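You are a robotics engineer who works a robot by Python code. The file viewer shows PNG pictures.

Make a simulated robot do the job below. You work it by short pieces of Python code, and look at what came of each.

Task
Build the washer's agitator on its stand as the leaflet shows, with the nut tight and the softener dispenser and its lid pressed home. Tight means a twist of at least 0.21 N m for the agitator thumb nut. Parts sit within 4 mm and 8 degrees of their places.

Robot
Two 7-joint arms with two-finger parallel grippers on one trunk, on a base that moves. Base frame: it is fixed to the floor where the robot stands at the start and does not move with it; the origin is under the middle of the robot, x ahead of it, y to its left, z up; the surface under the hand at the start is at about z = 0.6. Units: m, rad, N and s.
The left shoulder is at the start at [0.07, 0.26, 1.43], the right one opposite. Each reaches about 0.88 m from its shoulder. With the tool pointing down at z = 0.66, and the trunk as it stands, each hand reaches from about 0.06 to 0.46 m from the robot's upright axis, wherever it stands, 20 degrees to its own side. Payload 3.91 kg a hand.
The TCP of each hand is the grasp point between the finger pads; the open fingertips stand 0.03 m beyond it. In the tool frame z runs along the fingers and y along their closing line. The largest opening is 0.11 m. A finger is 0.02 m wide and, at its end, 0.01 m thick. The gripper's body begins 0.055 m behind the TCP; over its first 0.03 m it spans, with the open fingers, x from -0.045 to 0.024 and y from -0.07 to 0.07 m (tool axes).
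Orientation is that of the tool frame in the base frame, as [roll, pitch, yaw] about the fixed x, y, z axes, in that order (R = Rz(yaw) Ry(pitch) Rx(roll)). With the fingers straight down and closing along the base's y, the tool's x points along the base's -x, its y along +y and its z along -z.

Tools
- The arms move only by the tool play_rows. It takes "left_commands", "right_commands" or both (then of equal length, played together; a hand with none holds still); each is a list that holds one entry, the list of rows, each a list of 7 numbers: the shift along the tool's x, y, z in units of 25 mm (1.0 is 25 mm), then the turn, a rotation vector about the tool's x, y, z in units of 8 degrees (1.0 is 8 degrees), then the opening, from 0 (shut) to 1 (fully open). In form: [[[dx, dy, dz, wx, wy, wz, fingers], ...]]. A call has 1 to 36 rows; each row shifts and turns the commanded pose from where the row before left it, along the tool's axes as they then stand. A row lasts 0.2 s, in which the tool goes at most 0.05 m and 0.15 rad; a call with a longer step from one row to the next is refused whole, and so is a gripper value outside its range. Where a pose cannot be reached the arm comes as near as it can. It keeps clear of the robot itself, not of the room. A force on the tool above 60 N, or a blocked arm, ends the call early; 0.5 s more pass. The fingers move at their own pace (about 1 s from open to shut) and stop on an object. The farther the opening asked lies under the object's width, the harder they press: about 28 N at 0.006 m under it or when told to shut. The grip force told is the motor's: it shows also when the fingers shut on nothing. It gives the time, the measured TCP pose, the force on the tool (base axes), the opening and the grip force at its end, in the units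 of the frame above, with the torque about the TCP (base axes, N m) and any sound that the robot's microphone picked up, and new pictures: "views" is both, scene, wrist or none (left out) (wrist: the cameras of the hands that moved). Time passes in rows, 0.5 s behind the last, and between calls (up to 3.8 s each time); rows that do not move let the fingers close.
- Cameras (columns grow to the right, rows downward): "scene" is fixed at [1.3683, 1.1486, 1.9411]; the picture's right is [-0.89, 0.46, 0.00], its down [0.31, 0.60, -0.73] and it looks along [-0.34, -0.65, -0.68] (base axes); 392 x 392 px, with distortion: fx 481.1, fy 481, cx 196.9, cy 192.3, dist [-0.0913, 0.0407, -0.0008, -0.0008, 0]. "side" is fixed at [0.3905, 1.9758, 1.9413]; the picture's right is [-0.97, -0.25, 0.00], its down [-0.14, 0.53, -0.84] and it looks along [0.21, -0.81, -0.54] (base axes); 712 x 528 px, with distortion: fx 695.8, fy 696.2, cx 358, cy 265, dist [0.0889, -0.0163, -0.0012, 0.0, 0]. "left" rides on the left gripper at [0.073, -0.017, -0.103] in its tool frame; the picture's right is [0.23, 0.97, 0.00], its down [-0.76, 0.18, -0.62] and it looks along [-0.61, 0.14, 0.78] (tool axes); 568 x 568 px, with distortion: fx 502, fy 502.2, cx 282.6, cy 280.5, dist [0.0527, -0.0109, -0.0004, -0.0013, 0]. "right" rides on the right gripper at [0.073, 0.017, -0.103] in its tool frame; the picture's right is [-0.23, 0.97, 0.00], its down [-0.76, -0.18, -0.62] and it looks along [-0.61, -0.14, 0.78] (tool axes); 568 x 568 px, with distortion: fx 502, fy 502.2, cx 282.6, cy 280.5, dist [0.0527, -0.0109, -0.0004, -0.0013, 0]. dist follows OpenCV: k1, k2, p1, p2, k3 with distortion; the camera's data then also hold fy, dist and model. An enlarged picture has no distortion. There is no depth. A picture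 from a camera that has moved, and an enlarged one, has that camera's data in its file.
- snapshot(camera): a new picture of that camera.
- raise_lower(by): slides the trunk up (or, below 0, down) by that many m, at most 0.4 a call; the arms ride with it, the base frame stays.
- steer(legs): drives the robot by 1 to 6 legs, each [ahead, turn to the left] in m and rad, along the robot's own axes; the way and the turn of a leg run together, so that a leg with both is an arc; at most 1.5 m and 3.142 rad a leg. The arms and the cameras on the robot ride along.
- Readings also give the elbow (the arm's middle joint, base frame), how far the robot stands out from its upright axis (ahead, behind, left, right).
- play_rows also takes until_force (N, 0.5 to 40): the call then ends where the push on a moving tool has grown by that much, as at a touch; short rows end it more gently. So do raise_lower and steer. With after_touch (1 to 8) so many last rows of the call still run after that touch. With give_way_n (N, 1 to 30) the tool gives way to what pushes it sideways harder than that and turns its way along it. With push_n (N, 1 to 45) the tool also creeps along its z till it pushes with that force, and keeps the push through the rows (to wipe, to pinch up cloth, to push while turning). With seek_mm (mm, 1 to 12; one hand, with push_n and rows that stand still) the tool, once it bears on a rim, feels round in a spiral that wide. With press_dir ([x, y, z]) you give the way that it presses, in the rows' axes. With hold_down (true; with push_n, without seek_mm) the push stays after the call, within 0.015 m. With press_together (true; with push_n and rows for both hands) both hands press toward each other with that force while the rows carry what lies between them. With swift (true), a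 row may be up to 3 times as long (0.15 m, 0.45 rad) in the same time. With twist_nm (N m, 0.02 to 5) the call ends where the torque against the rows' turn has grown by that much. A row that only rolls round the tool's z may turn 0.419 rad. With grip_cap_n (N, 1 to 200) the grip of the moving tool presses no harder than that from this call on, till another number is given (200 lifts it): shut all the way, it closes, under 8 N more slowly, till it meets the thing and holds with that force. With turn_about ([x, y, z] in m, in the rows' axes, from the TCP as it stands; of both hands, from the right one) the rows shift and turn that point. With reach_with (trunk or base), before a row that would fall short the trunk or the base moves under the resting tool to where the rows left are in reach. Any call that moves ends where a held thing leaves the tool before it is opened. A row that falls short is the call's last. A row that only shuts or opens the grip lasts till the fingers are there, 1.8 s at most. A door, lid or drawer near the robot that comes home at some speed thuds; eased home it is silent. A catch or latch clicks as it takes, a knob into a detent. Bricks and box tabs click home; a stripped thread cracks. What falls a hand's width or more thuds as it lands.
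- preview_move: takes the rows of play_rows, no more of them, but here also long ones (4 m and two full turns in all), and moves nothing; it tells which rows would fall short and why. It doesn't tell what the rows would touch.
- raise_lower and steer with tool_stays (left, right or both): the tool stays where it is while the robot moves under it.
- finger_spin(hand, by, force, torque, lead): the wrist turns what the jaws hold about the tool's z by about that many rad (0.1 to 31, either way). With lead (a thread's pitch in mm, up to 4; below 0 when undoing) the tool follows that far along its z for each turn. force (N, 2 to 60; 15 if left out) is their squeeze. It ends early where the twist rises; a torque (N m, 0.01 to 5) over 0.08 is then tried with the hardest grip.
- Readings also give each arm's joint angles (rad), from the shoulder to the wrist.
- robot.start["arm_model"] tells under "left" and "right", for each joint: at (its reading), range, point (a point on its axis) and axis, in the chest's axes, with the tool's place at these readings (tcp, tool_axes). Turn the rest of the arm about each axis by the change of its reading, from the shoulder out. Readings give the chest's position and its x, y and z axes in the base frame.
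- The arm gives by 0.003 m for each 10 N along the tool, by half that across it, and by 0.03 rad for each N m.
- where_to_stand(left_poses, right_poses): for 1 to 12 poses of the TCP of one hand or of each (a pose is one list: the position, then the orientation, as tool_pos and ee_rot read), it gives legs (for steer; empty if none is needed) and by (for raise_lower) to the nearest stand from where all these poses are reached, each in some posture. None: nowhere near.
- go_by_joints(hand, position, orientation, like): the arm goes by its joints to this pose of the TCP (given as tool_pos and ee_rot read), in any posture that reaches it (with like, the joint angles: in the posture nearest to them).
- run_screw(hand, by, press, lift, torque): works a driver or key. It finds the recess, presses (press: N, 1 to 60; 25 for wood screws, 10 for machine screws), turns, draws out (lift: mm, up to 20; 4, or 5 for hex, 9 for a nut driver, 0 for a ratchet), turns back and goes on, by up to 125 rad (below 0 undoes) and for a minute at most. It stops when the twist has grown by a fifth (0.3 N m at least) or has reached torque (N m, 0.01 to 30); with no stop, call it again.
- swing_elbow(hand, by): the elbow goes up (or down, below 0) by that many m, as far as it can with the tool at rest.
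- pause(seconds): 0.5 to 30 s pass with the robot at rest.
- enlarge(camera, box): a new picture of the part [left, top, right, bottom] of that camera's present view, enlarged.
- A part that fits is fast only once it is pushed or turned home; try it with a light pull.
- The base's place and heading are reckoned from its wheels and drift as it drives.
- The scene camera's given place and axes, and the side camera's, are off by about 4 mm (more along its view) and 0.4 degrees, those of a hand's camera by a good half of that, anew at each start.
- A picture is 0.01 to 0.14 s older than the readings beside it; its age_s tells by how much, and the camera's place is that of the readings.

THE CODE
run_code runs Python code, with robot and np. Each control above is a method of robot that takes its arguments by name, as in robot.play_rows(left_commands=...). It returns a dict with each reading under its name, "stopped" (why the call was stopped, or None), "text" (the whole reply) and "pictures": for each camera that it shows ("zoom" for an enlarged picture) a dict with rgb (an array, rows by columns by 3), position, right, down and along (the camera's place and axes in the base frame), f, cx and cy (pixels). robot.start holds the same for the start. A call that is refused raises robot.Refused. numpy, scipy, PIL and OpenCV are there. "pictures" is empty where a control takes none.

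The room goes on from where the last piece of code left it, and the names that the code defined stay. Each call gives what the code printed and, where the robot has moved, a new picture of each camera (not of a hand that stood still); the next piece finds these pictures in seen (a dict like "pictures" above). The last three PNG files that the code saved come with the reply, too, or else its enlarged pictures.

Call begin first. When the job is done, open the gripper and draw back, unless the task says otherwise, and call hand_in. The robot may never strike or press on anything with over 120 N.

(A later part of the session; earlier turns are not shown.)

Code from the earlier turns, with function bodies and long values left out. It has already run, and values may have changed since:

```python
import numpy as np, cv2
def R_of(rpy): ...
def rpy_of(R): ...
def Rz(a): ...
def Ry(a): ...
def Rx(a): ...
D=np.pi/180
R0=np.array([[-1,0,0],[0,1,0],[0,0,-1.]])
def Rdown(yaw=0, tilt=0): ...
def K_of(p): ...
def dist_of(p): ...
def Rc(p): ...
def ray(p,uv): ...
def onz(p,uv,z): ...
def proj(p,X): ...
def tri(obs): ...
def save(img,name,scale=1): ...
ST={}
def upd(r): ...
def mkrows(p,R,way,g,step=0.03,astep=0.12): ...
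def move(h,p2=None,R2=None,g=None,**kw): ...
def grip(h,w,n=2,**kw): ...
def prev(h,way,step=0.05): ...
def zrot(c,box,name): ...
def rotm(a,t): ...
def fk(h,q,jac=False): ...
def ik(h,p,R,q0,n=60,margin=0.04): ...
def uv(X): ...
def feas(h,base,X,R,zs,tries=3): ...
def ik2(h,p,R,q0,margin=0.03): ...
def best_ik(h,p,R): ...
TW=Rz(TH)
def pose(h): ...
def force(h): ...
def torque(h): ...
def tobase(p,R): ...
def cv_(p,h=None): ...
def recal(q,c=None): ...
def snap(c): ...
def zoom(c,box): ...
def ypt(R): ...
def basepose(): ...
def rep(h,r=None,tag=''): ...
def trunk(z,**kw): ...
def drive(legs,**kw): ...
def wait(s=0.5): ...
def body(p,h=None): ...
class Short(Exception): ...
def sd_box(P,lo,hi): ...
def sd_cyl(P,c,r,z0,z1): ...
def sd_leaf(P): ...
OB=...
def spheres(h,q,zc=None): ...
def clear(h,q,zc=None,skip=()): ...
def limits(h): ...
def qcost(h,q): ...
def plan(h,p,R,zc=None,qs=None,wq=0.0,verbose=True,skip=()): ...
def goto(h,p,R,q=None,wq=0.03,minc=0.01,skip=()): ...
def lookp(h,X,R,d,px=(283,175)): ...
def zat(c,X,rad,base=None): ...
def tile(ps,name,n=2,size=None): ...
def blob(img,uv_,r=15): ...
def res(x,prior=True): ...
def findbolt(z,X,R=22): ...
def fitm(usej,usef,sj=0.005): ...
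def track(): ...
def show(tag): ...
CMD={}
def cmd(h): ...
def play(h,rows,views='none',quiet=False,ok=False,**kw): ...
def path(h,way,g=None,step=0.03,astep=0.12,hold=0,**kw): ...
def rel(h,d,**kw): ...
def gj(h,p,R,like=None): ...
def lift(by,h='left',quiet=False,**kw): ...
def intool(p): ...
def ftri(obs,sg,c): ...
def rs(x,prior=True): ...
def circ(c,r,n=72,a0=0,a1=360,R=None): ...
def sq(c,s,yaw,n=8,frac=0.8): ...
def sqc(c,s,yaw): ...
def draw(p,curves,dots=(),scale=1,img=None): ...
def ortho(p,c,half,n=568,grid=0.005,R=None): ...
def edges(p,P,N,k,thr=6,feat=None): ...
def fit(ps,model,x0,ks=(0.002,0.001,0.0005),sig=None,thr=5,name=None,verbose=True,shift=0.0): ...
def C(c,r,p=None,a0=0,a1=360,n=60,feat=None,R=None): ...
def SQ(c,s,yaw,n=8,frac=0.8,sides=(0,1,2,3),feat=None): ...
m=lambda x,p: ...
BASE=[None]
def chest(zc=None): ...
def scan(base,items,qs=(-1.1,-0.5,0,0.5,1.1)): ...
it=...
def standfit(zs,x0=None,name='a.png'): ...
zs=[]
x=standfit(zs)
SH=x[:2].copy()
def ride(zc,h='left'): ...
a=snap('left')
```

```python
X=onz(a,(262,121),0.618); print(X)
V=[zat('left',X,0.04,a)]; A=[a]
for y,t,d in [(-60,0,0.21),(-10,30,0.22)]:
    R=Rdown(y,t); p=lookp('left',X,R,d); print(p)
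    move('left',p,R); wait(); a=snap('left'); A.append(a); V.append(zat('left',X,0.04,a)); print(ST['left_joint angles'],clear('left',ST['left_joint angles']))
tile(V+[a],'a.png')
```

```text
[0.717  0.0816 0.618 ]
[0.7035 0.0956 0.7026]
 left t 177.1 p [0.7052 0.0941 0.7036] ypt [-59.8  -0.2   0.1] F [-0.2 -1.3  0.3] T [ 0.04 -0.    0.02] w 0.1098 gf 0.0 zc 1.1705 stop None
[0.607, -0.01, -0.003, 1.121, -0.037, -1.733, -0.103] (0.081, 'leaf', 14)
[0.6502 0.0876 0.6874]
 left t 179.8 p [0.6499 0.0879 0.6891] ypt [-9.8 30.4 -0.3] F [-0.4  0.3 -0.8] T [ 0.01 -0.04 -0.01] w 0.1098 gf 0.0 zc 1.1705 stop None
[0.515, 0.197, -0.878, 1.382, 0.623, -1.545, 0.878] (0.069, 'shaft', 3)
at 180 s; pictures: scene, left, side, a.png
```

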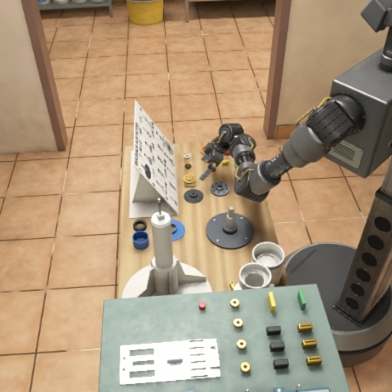

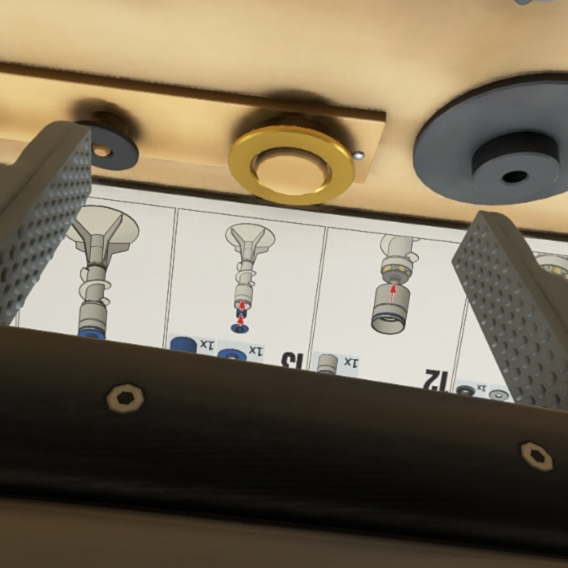

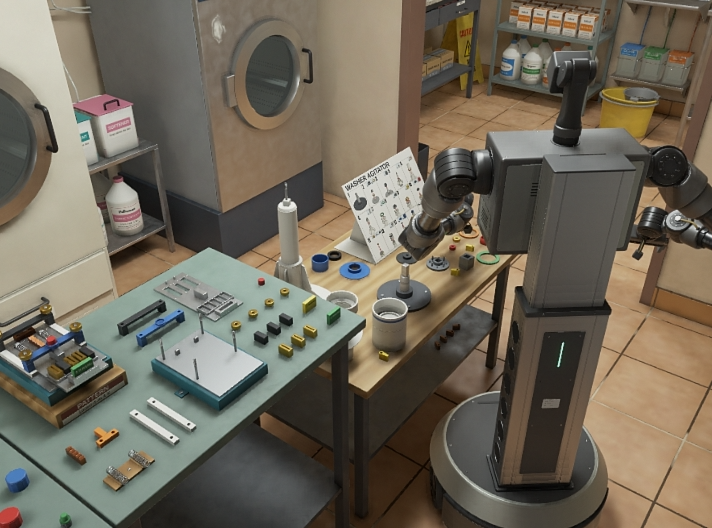

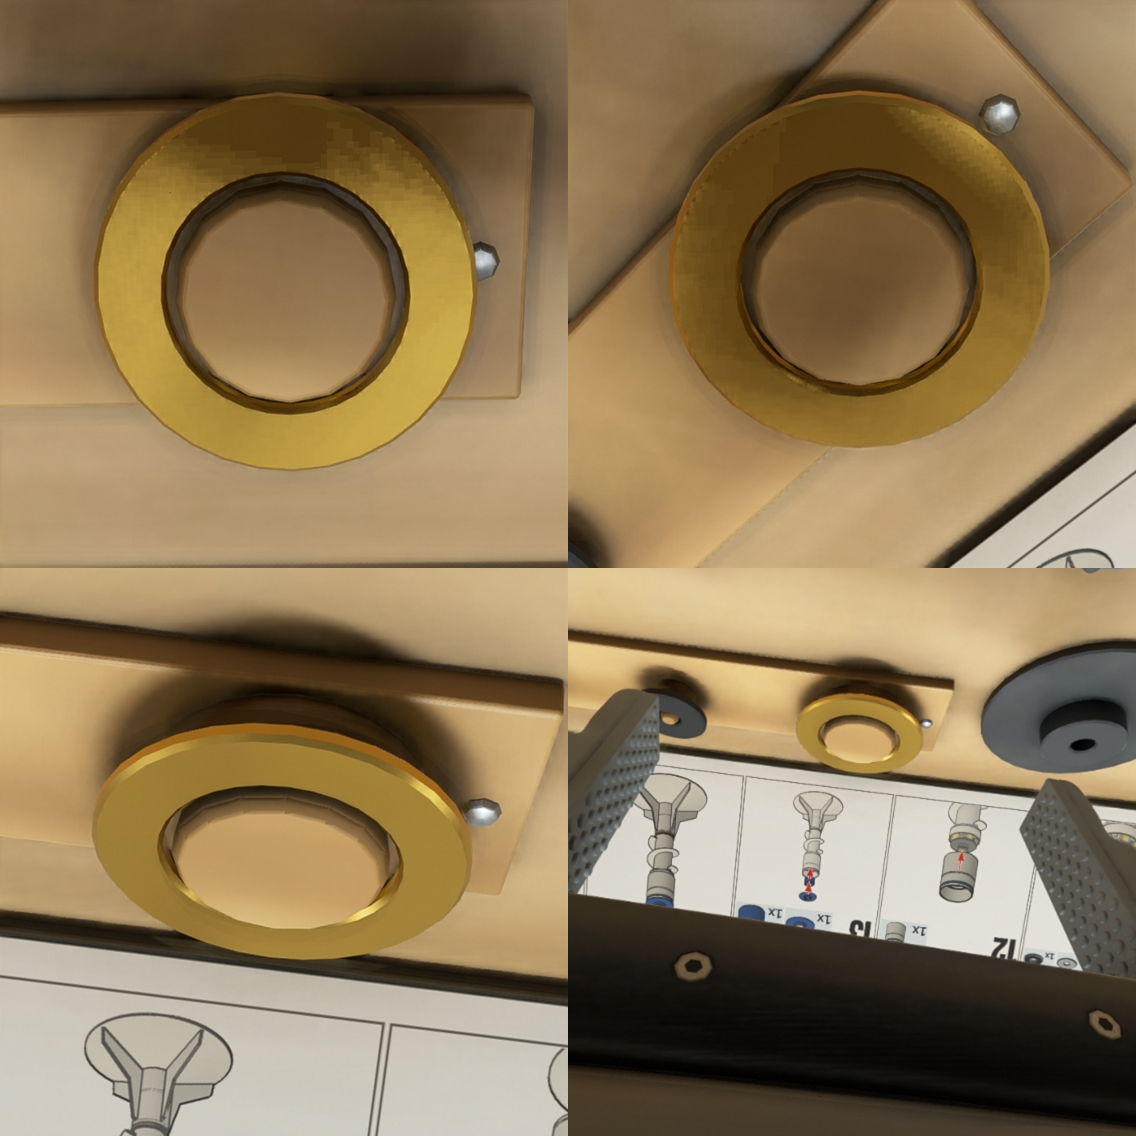

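```python
m=lambda x,p:[C(x[:3],x[3],p,80,280),C(x[:3],x[4],p,-80,80),C([x[0],x[1],x[5]],x[3],p,-50,50,n=20)]
x=fit(V,m,[0.717,0.0816,0.618,0.026,0.017,0.615],ks=(0.0015,0.001,0.0004),name='a.png',shift=0.0007)
print('screw',tri([(V[1],(999-568,115)),(V[2],(484,813-568))]), 'strip corner',tri([(V[0],(532,103)),(V[2],(561,715-568))]))
print('leaflet edge',tri([(A[0],(307,221)),(A[2],(326,227))]))
```

```text
fit [0.7179, 0.08216, 0.62011, 0.02637, 0.01711, 0.61777] n 420 med 0.080 mm inl 0.95 shifts [[0.3, -0.4], [0.2, 0.5], [0.9, 0.8]]
screw (array([0.7184, 0.1097, 0.6069]), [0.0003, 0.0003]) strip corner (array([0.6979, 0.1165, 0.6055]), [0.0004, 0.0004])
leaflet edge (array([0.777 , 0.1023, 0.611 ]), [0.0005, 0.0005])
at 180 s; pictures: a.png
```

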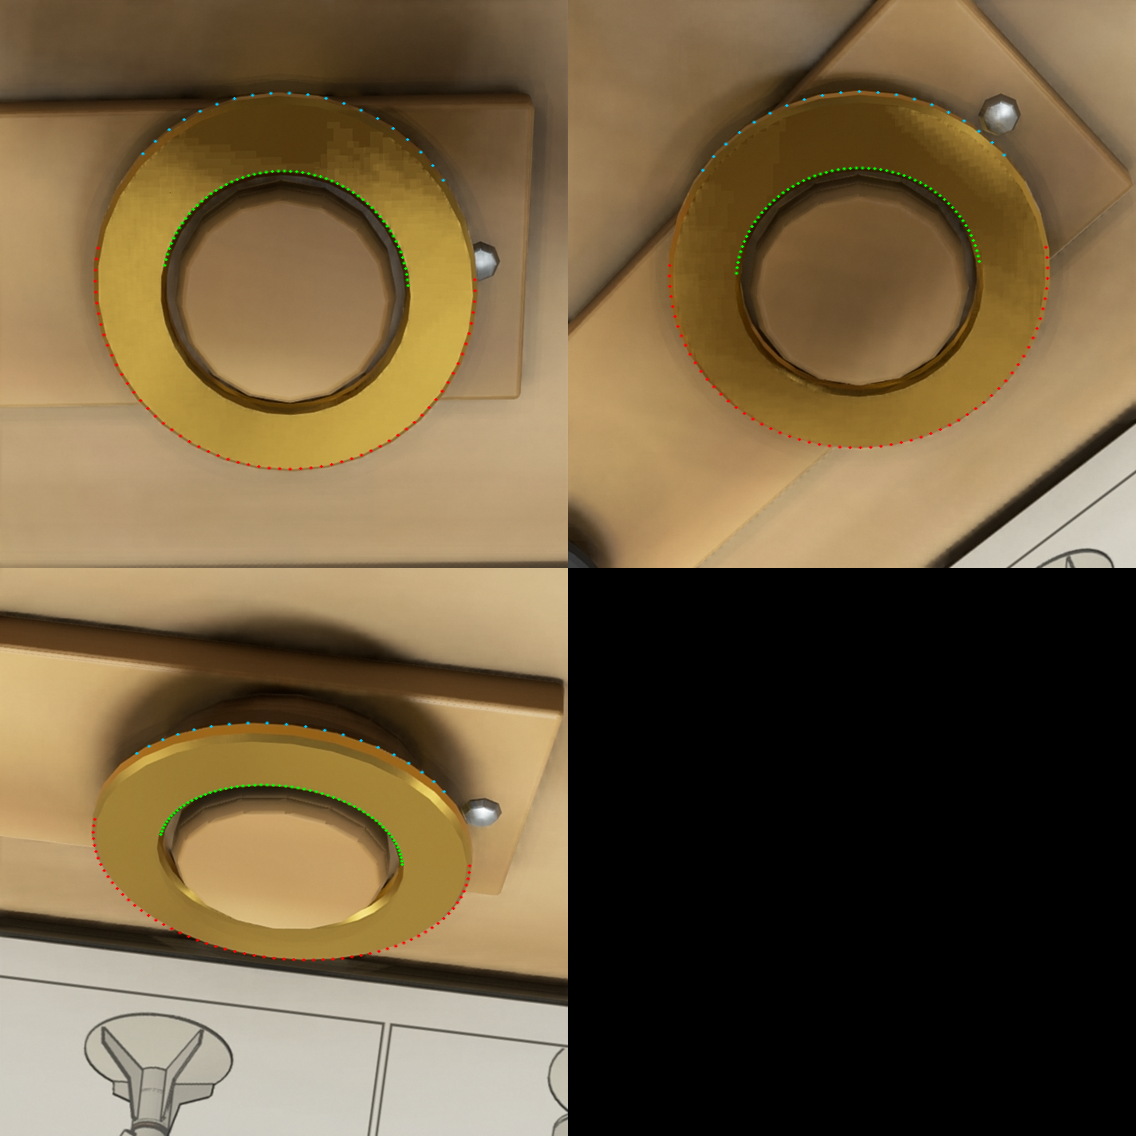

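```python
WB=x[:3].copy()
open('lib11.py','w').write('''
def sd_leaf(P):
    n=np.array([-0.9,0.435]); d=np.c_[(P[:,[0,2]]-LF[:2])@n,P[:,2]-0.885,P[:,0]-0.98,-0.15-P[:,1],P[:,1]-LF[2]]
    return np.linalg.norm(np.maximum(d,0),axis=1)+np.minimum(d.max(1),0)
LF=np.array([0.775,0.611,0.29])
def info(h): print('   q',ST[h+'_joint angles'],clear(h,ST[h+'_joint angles']))
def totool(p,X): return p['tR'].T@(np.array(X)-p['tp'])
''')
exec(open('lib11.py').read())
R=Rdown(-3,0)
move('left',[WB[0],WB[1],0.69],R,g=0.07/0.11); info('left')
move('left',[WB[0],WB[1],0.66],R,step=0.015); wait()
z=zat('left',WB,0.045)
mW=lambda x,p:[C(x[:3],0.02637,p,80,280),C(x[:3],0.01711,p,-80,80),C([x[0],x[1],x[2]-0.0023],0.02637,p,-50,50,n=20)]
x=fit([z],mW,WB,sig=[1,1,0.0005],name='a.png'); print(totool(z,x))
```

```text
left t 181.8 p [0.7168 0.0813 0.6927] ypt [-3.  -0.1  0. ] F [0.5 0.2 0.6] T [-0.    0.01 -0.01] w 0.0698 gf 0.1 zc 1.1705 stop None
   q [0.681, -0.03, -0.063, 0.946, 0.354, -1.632, 0.555] (0.073, 'leaf', 14)
 left t 182.6 p [0.7169 0.0817 0.6638] ypt [-3.  -0.1  0. ] F [-1.1 -0.5  0.2] T [ 0.01  0.02 -0.01] w 0.0698 gf 0.1 zc 1.1705 stop None
fit [0.71717, 0.08256, 0.61935] n 140 med 0.059 mm inl 0.98
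[-0.0003  0.0008  0.0447]
at 183 s; pictures: scene, left, side, a.png
```

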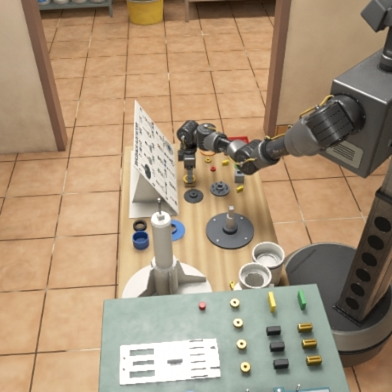

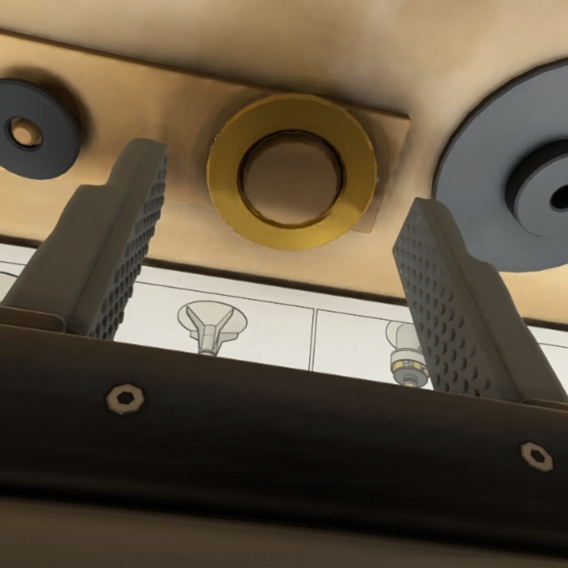

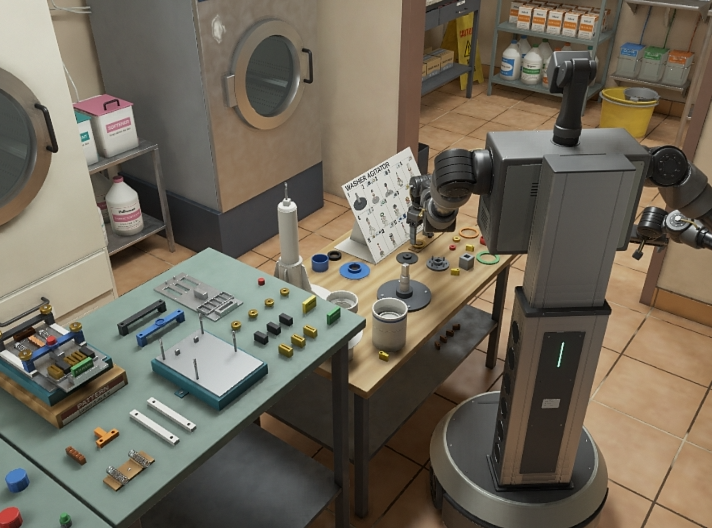

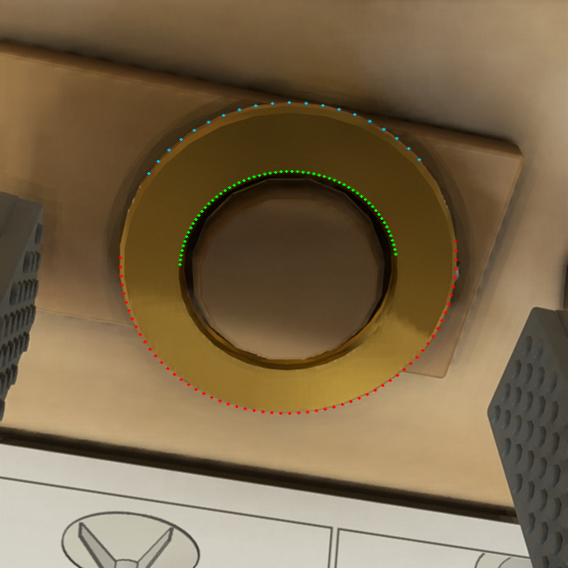

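```python
lift(-0.021)
z=zat('left',WB,0.045); x=fit([z],mW,WB,sig=[1,1,0.0005]); print(totool(z,x))
grip('left',0.047,3)
z=zat('left',WB,0.045); x=fit([z],mW,WB,sig=[1,1,0.0005]); print(totool(z,x)); i1=fit.ims[0]
lift(0.03)
z=zat('left',WB+[0,0,0.03],0.045); x=fit([z],mW,x+[0,0,0.03],sig=[1,1,0.001]); print(totool(z,x)); tile([i1,fit.ims[0]],'a.png')
```

```text
left t 184.1 p [0.7177 0.0813 0.6417] ypt [-2.9 -0.  -0. ] F [ 0.5 -0.3 -1.7] T [ 0.02  0.01 -0.01] w 0.0698 gf 0.1 zc 1.1478 stop None
fit [0.71896, 0.08146, 0.61942] n 140 med 0.078 mm inl 0.98
[-0.0013  0.0002  0.0223]
 left t 185.4 p [0.7177 0.0798 0.6404] ypt [-2.9 -0.   0.1] F [-0.4  0.2  0.3] T [ 0.01 -0.01  0.01] w 0.0528 gf 27.5 zc 1.1479 stop None
   > left_mean force: [-0.06, -0.02, 0.07]
   > right_mean force: [0.09, -0.06, 0.07]
fit [0.71884, 0.08101, 0.62005] n 91 med 0.300 mm inl 0.51
[-0.0011  0.0013  0.0203]
 left t 186.4 p [0.7165 0.082  0.6712] ypt [-2.9 -0.   0.1] F [0.7 0.5 0.8] T [-0.01 -0.04  0.01] w 0.0528 gf 27.6 zc 1.1802 stop None
fit [0.71901, 0.07968, 0.64867] n 140 med 0.178 mm inl 0.66
[-0.0026 -0.0022  0.0225]
at 186 s; pictures: scene, right, left, side, a.png
```

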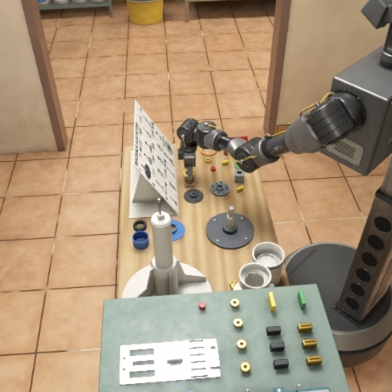

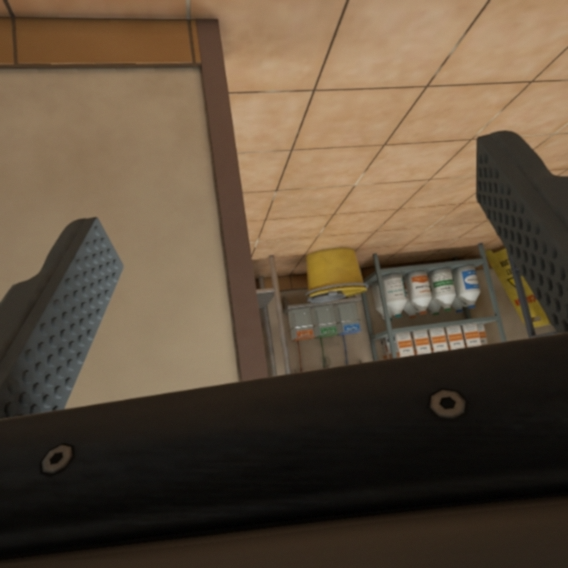

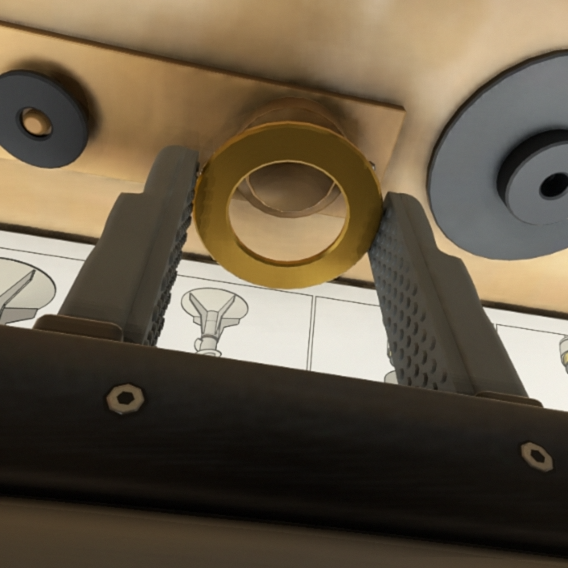

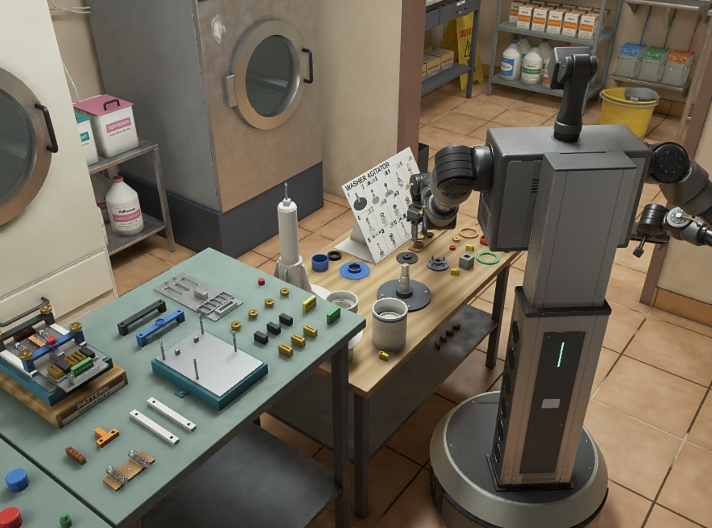

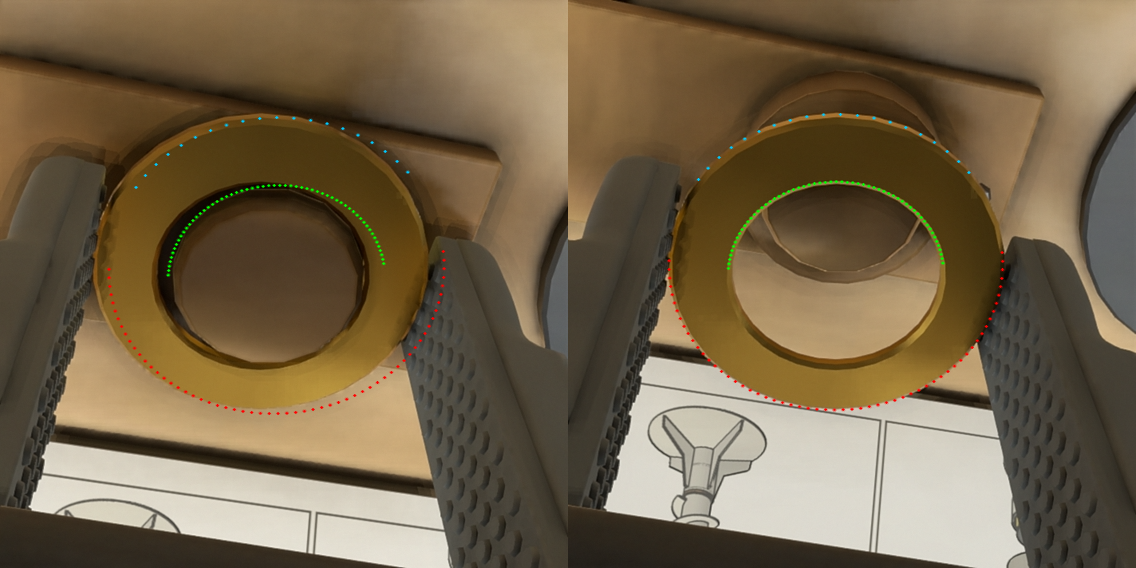

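```python
lift(0.10)
move('left',[0.66,0.22,0.80],Rdown(-20,0)); info('left')
ride(1.40)
move('left',[SH[0],SH[1],0.775],Rdown(-25,0)); info('left'); wait()
def held(h,model,x0,c,rad,name=None,**kw):
    p,R=pose(h); z=zat(h,p+R@np.array(c),rad); t=intool(z)
    # a frame with z up: tool frame turned by R0
    for k in('position','right','down','along'): t[k]=R0@t[k]
    x=fit([t],model,x0,name=name,**kw); return x,t
def mWt(x,p):
    R=Rx(x[3]*D)@Ry(x[4]*D); c=x[:3]
    return [C(c,0.02637,p,100,260,R=R),C(c,0.01711,p,-80,80,R=R),C(c-R[:,2]*0.0023,0.02637,p,-60,60,n=30,R=R)]
x,t=held('left',mWt,[0.0026,-0.002,-0.0225,0,0],[0,0,0.023],0.04,name='a.png',sig=[1,1,0.002,3,3])
```

```text
left t 188.3 p [0.718  0.0801 0.7708] ypt [-2.9 -0.  -0. ] F [-1.1  0.3 -0.2] T [ 0.    0.02 -0.01] w 0.0528 gf 27.4 zc 1.2792 stop None
 left t 189.9 p [0.6603 0.2196 0.7998] ypt [-20.2  -0.1  -0.2] F [ 0.4  0.1 -0.3] T [ 0.02 -0.04 -0.02] w 0.0528 gf 27.7 zc 1.2793 stop None
   q [0.251, 0.077, -0.045, 1.642, 0.281, -1.902, 0.302] (0.149, 'disp', 3)
 left t 192.3 p [0.6601 0.2202 0.7992] ypt [-20.2  -0.   -0.1] F [-0.2 -0.1  0.8] T [-0.01 -0.02  0.  ] w 0.0528 gf 27.6 zc 1.3986 stop None
   q [0.246, -0.003, 0.058, 1.265, 0.253, -1.506, 0.237] (0.157, 'leaf', 14)
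 left t 193.9 p [0.5978 0.373  0.775 ] ypt [-24.9   0.1   0.1] F [ 0.1 -0.2  0. ] T [ 0.03  0.   -0.02] w 0.0528 gf 27.3 zc 1.3986 stop None
   q [-0.145, -0.051, 0.267, 1.648, 0.15, -1.491, 0.038] (0.104, 'shaft', 13)
fit [0.0017, -0.00105, -0.02149, -1.01844, 0.39048] n 150 med 0.070 mm inl 0.87
at 194 s; pictures: scene, right, left, side, a.png
```

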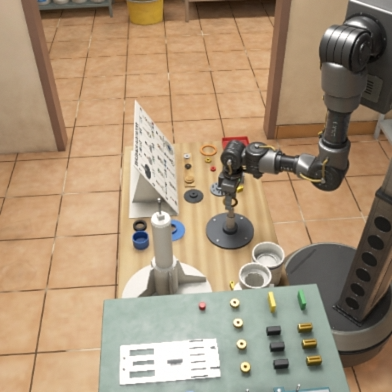

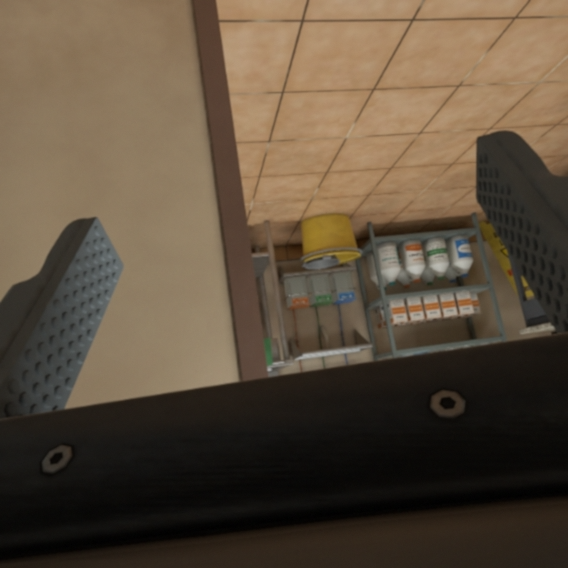

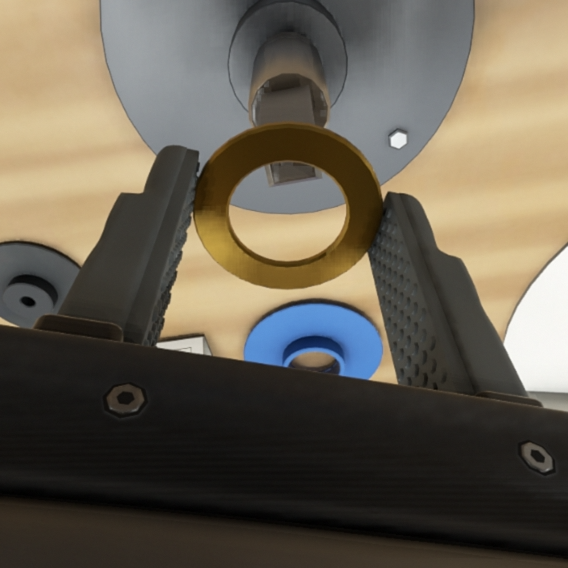

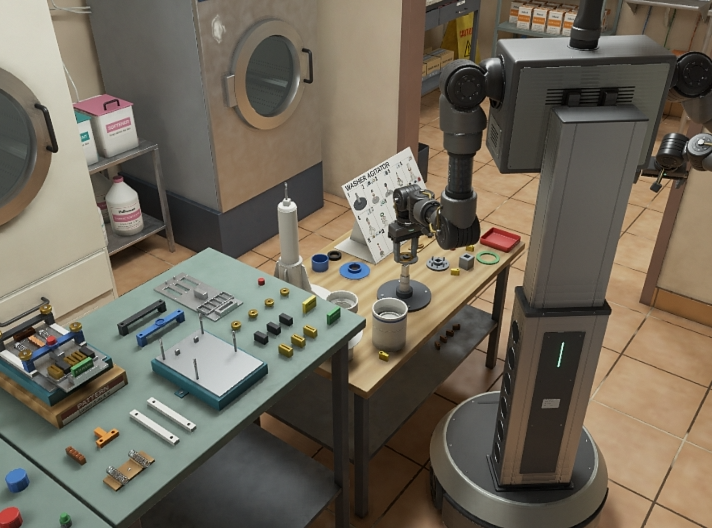

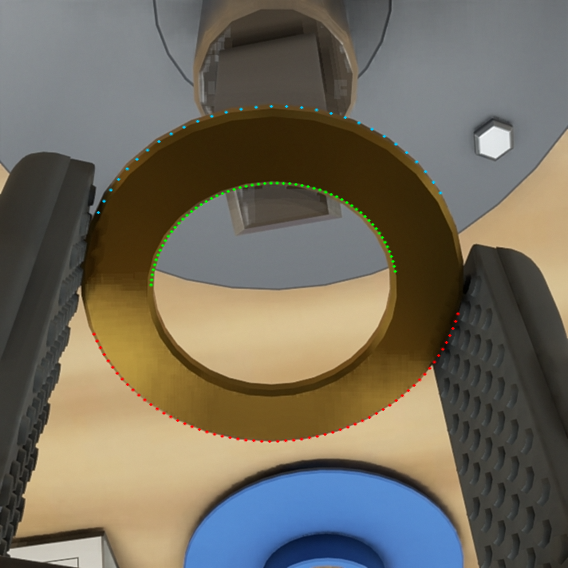

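```python
HW=R0@x[:3]   # in tool frame
def standrel(h,hold,name=None,parts='pcs',zc=0.6273,rc=0.02726):
    z=zat(h,[*SH,0.66],0.10)
    def m(x,p):
        o=[]
        if 'p' in parts: o+=[C([x[0],x[1],x[2]+0.6085],0.0899,p,-150,150)]
        if 'c' in parts: o+=[C([x[0],x[1],x[2]+zc],rc,p,-100,100)]
        if 's' in parts: o+=[C([x[0],x[1],x[2]+0.6826],0.01424,p,-80,80,n=25)]
        return o
    x=fit([z],m,[*SH,0],sig=[1,1,0.0007],name=name,ks=(0.003,0.0015,0.0006))
    X=z['tp']+z['tR']@hold; e=x[:2]-X[:2]; print('held at',X,'err mm',np.round(e*1000,2),'dz',round(x[2]*1000,1)); return e,X[2]-x[2]
e,zz=standrel('left',HW)
rel('left',[*e,0]); wait()
e,zz=standrel('left',HW)
lift(0.700-zz,until_force=5); wait()
e,zz=standrel('left',HW,name='a.png',parts='pc')
```

```text
fit [0.59509, 0.37386, 0.00074] n 102 med 0.082 mm inl 0.87
held at [0.599  0.3717 0.7534] err mm [-3.9   2.14] dz 0.7
 left t 195.0 p [0.5942 0.375  0.7743] ypt [-24.9   0.1   0.1] F [ 0.2 -0.7 -1. ] T [0.03 0.02 0.01] w 0.0528 gf 27.1 zc 1.3986 stop None
fit [0.59544, 0.37358, 0.00056] n 110 med 0.145 mm inl 0.80
held at [0.5945 0.3732 0.7533] err mm [0.97 0.41] dz 0.6
 left t 199.3 p [0.5917 0.374  0.722 ] ypt [-24.9   0.1   0.1] F [-0.9  0.1 -0.4] T [-0.   -0.04 -0.02] w 0.0528 gf 27.6 zc 1.3471 stop None
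fit [0.59552, 0.37297, 0.00082] n 71 med 0.154 mm inl 0.75
held at [0.5929 0.3724 0.7005] err mm [2.59 0.56] dz 0.8
at 200 s; pictures: scene, right, left, side, a.png
```

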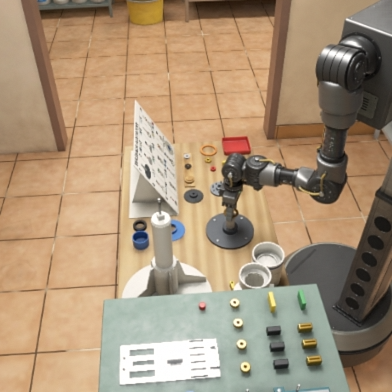

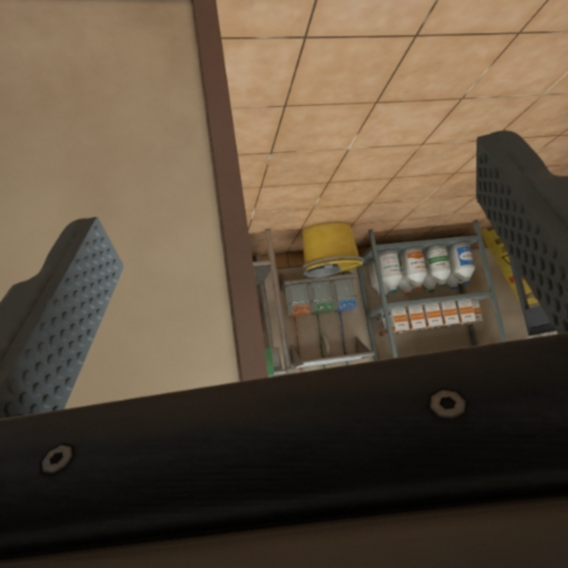

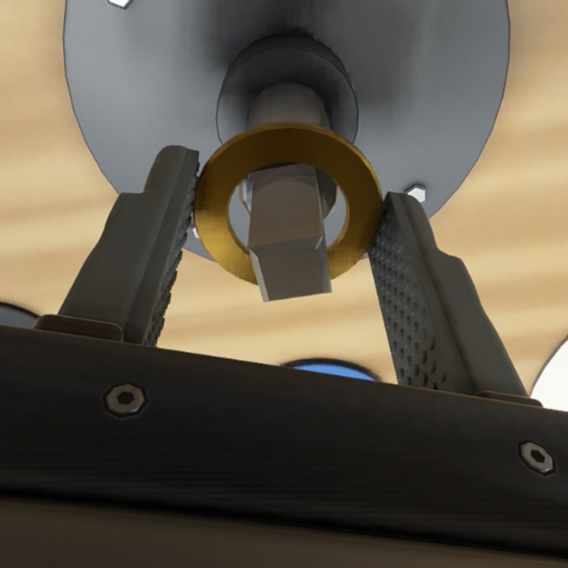

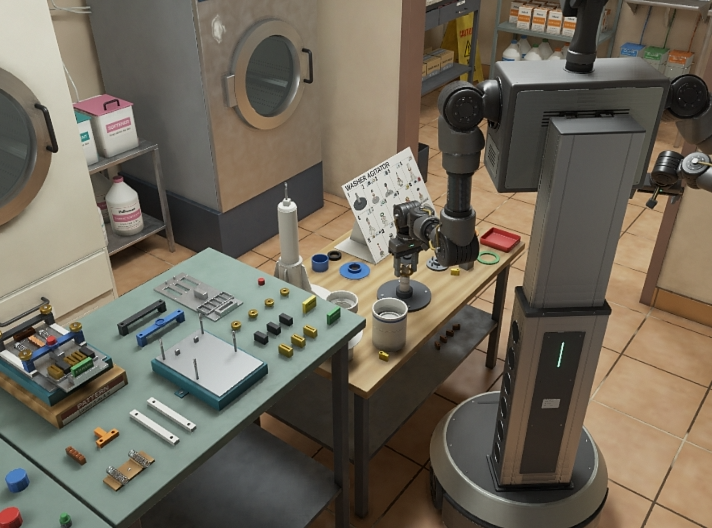

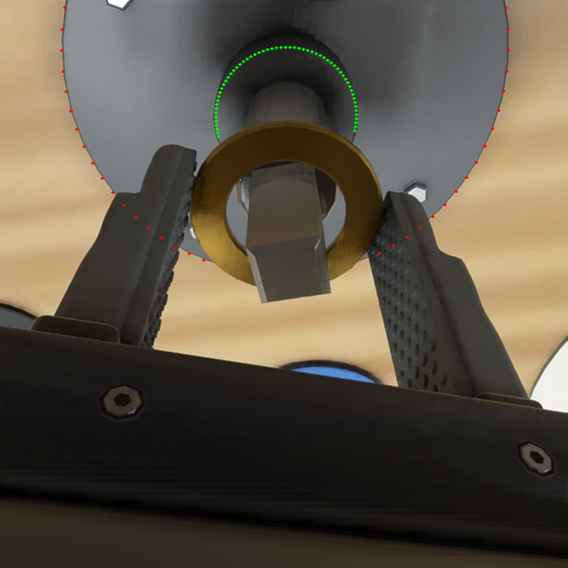

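```python
rel('left',[*e,-0.008],step=0.004); wait()
e,zz=standrel('left',HW,parts='pc')
if np.linalg.norm(e)>0.0007:
    rel('left',[*e,0]); wait(); e,zz=standrel('left',HW,parts='pc')
r=rel('left',[0,0,0.672-zz],step=0.004,until_force=5); wait()
e,zz=standrel('left',HW,name='a.png',parts='pc')
```

```text
left t 200.7 p [0.5965 0.3758 0.7138] ypt [-24.9   0.1   0.1] F [-0.2  0.2  0.1] T [0.02 0.01 0.01] w 0.0528 gf 27.5 zc 1.3472 stop None
fit [0.5948, 0.37434, -0.00016] n 65 med 0.221 mm inl 0.58
held at [0.5976 0.3741 0.6925] err mm [-2.77  0.29] dz -0.2
 left t 201.8 p [0.5924 0.3761 0.7142] ypt [-24.9   0.1   0.1] F [-0.  -0.4  0.3] T [ 0.01 -0.01  0.  ] w 0.0528 gf 26.8 zc 1.3472 stop None
fit [0.59469, 0.37368, 0.0005] n 66 med 0.206 mm inl 0.56
held at [0.5937 0.3744 0.6926] err mm [ 0.96 -0.7 ] dz 0.5
 left t 204.0 p [0.5936 0.3757 0.693 ] ypt [-24.9   0.1   0.1] F [ 0.6 -0.4  0.5] T [-0.01 -0.    0.02] w 0.0528 gf 27.5 zc 1.3472 stop None
fit [0.59461, 0.37468, 0.00042] n 66 med 0.208 mm inl 0.61
held at [0.5947 0.374  0.6714] err mm [-0.05  0.67] dz 0.4
at 204 s; pictures: scene, left, side, a.png
```

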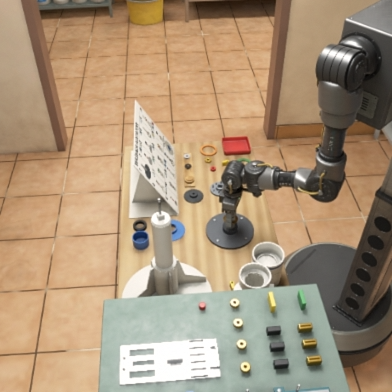

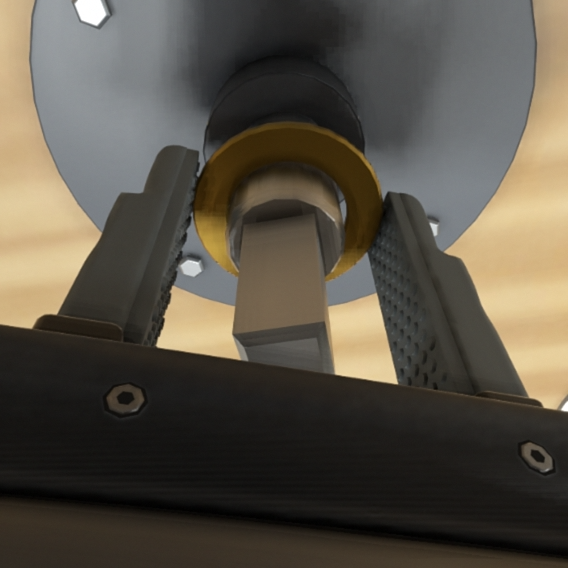

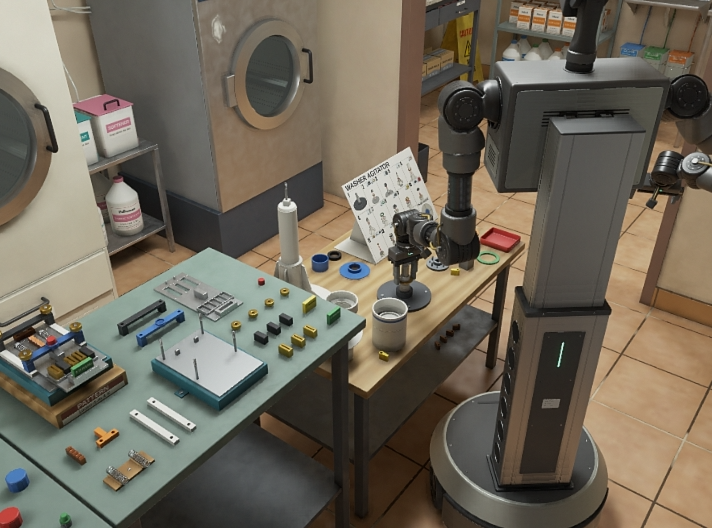

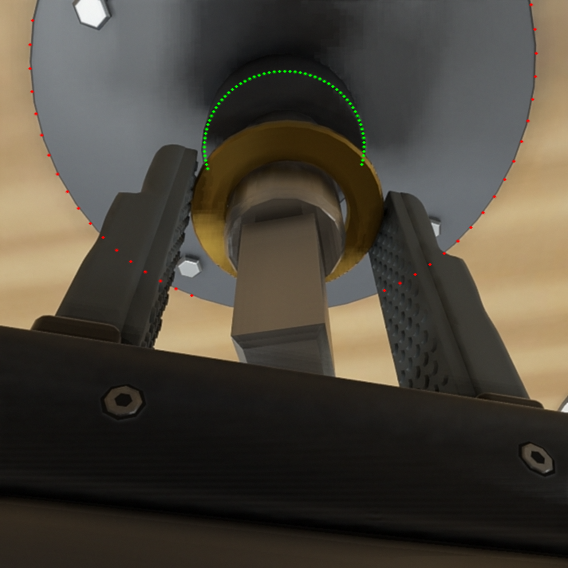

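```python
r=rel('left',[0,0,0.6725-pose('left')[0][2]],step=0.004,until_force=5)
grip('left',0.07,3)
rel('left',[0,0,0.10],step=0.02); rel('left',[-0.04,0.015,0.03]); wait()
z=zat('left',[*SH,0.64],0.05)
x=fit([z],mW,[*SH,0.6305],sig=[1,1,0.002],name='a.png')
```

```text
left t 206.1 p [0.5929 0.3753 0.6728] ypt [-24.9  -0.    0.1] F [ 0.1  0.4 -0.5] T [0. 0. 0.] w 0.0528 gf 27.4 zc 1.3472 stop None
 left t 207.3 p [0.5929 0.3754 0.6728] ypt [-24.9   0.2  -0.4] F [-0.8  0.3 -0.5] T [-0.01  0.03  0.01] w 0.0698 gf 0.0 zc 1.3472 stop None
   > left_mean force: [-0.15, 0.13, 0.16]
   > right_mean force: [-0.09, -0.04, 0.0]
 left t 208.8 p [0.5933 0.3768 0.7736] ypt [-24.9   0.3  -0.4] F [-0.3  0.3 -0.4] T [-0.01 -0.04  0.  ] w 0.0698 gf 0.1 zc 1.3471 stop None
 left t 209.7 p [0.552  0.3927 0.8035] ypt [-24.9   0.3  -0.4] F [ 0.7 -0.3 -0.6] T [ 0.   -0.01  0.  ] w 0.0698 gf 0.1 zc 1.3471 stop None
fit [0.59383, 0.37419, 0.63149] n 117 med 0.083 mm inl 0.98
at 210 s; pictures: scene, left, side, a.png
```

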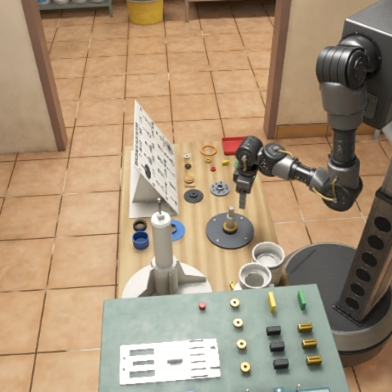

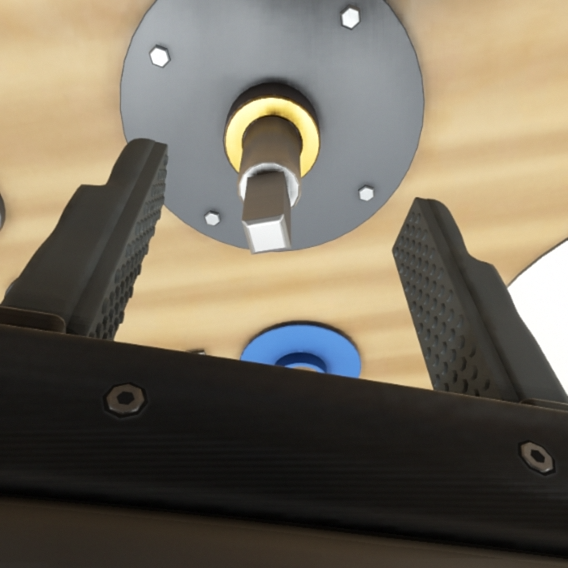

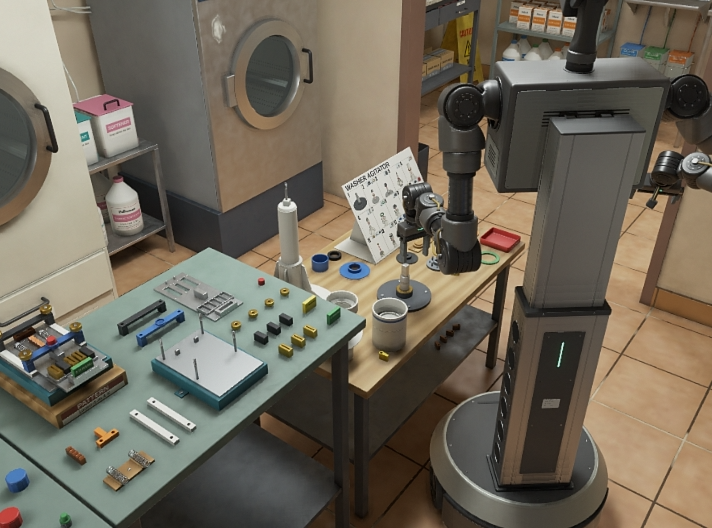

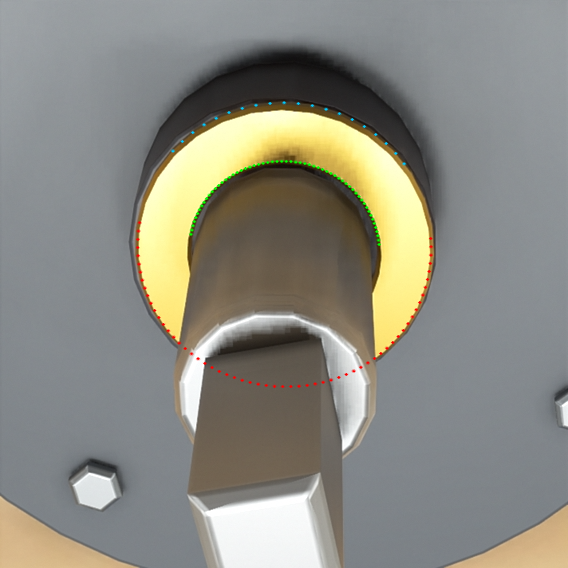

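```python
move('left',[0.76,0.41,0.80],Rdown(-30,0)); info('left')
ride(1.25)
move('left',[0.82,0.40,0.76],Rdown(-30,0)); info('left'); wait()
a=snap('left'); A=[a]
X=np.array([0.925,0.32,0.612])
V=[zat('left',X,0.08,a)]
z=zat('side',[0.90,0.33,0.66],0.17); z=zat('scene',[0.90,0.33,0.66],0.17)
```

```text
left t 212.2 p [0.762  0.41   0.8016] ypt [-29.9   0.2  -0.3] F [-0.2 -0.5  0.9] T [-0.03 -0.03  0.01] w 0.0698 gf 0.0 zc 1.3472 stop None
   q [0.157, 0.112, 0.567, 1.51, 0.098, -1.7, -0.304] (0.121, 'leaf', 10)
 left t 213.1 p [0.7623 0.41   0.8012] ypt [-29.9   0.2  -0.1] F [-0.4  0.3  0.5] T [-0.04 -0.04  0.02] w 0.0698 gf 0.1 zc 1.3326 stop None
   > left hand out of reach, approached as far as the arm can: row 1
   q [0.154, 0.119, 0.548, 1.553, 0.138, -1.744, -0.323] (0.121, 'leaf', 10)
 left t 214.2 p [0.8214 0.3987 0.7611] ypt [-29.9   0.1  -0.3] F [-0.3  0.5 -0.3] T [-0.01  0.01 -0.01] w 0.0698 gf 0.0 zc 1.3326 stop None
   q [0.309, 0.201, 0.574, 1.178, 0.112, -1.543, -0.346] (0.056, 'leaf', 10)
at 215 s; pictures: scene, right, left, side, 352_zoom.png, 354_zoom.png, 356_zoom.png
```

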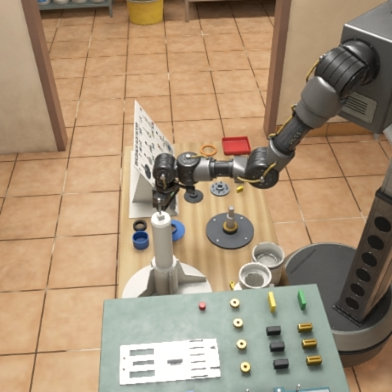

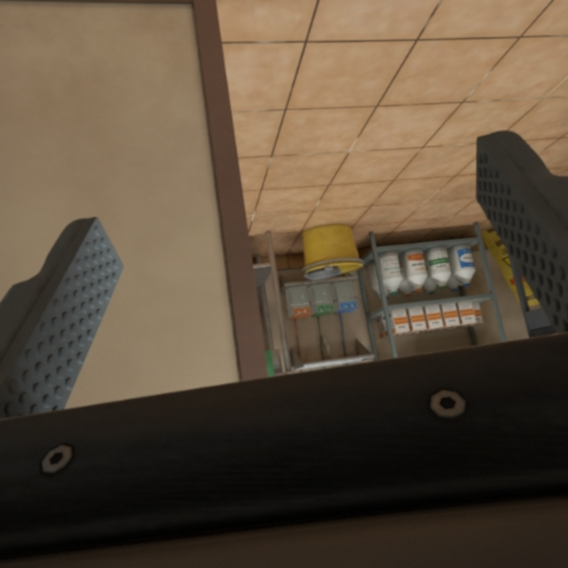

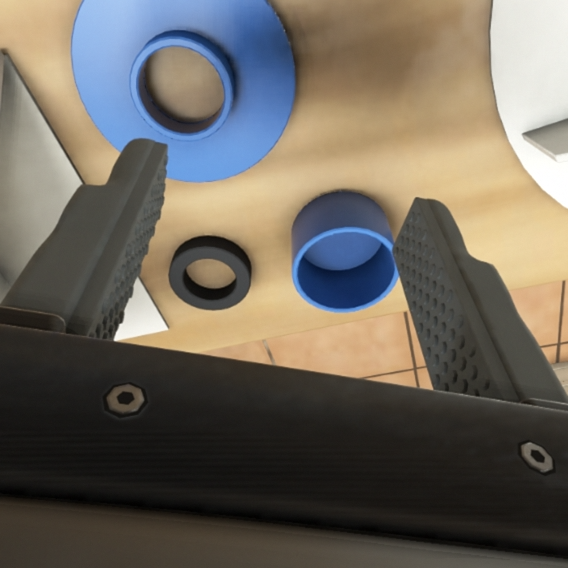

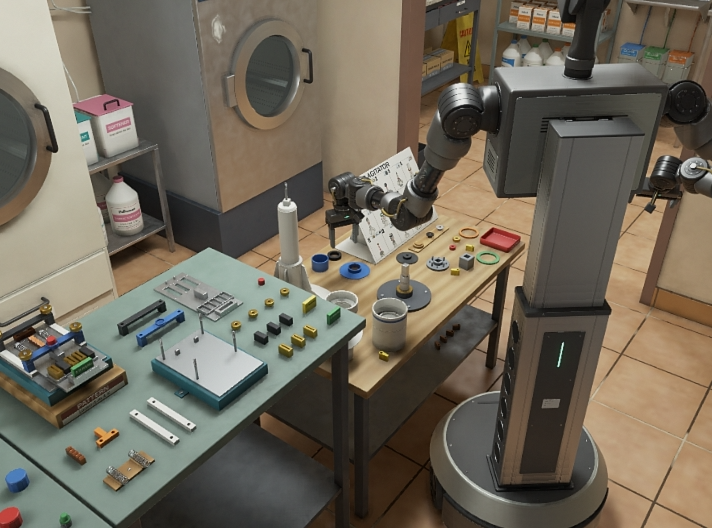

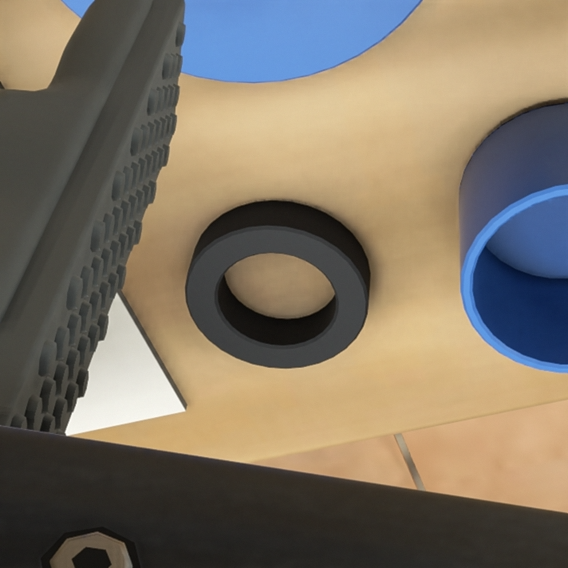

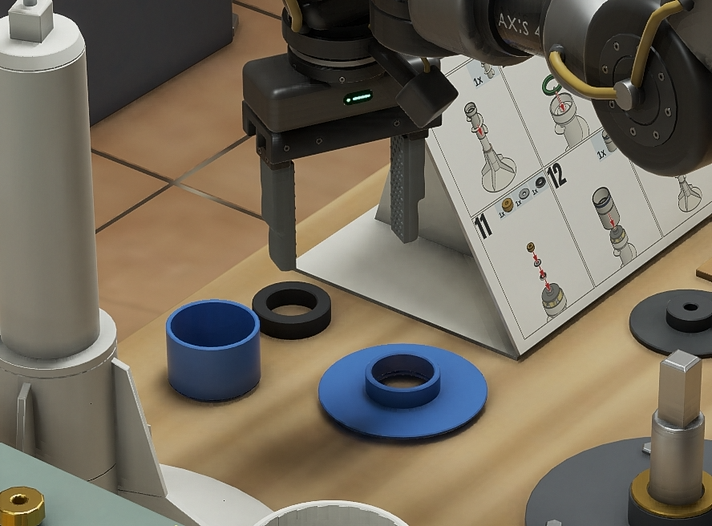

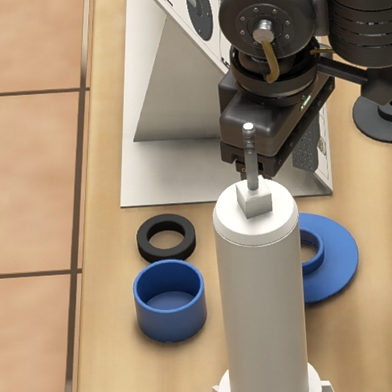

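```python
def ride(zc,h='left'):
    by=zc-ST['chest position'][2]
    if abs(by)>0.005:
        r=lift(by,h,tool_stays=h); info(h)
        if 'out of reach' in r['text'] or r['stopped']: raise Short('ride')
print('leaflet base',onz(a,(169,330),0.602),onz(a,(5,50),0.603))
X=onz(V[0],(277,298),0.612); print(X)
mS=lambda x,p:[C(x[:3],x[3],p,90,270),C(x[:3],x[4],p,-70,70),C([x[0],x[1],0.5995],x[3],p,-70,70),C([x[0],x[1],0.5995],x[4],p,120,240)]
x=fit(V,mS,[*X,0.025,0.0165],name='a.png'); SEAL=x.copy()
LF[2]=0.283
for zc in (1.05,1.12,1.2,1.26):
    for t in (15,22): plan('left',np.array([x[0],x[1],0.604])-Rdown(-90,t)[:,2]*0.026,Rdown(-90,t),zc)
```

```text
leaflet base [0.9712 0.2677 0.602 ] [0.779  0.2733 0.603 ]
[0.9292 0.3169 0.612 ]
fit [0.93011, 0.31642, 0.61172, 0.02594, 0.01669] n 240 med 0.005 mm inl 1.00
plan left zc 1.05 cost 0.42 [ 1.48  0.89 -2.24  0.94 -0.64  0.47  1.2 ] (0.013, 'leaf', 10)
plan left zc 1.05 cost 0.17 [ 1.45  0.96 -2.22  1.   -0.5   0.48  1.22] (0.026, 'leaf', 12)
plan left zc 1.12 cost 0.31 [ 0.68  0.36  0.74  0.76 -0.3  -1.45 -1.16] (0.013, 'leaf', 12)
plan left zc 1.12 cost 0.10 [ 0.68  0.33  0.91  0.77 -0.3  -1.45 -1.28] (0.025, 'leaf', 12)
no solution 1.2
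no solution 1.2
no solution 1.26
no solution 1.26
at 215 s; pictures: a.png
```

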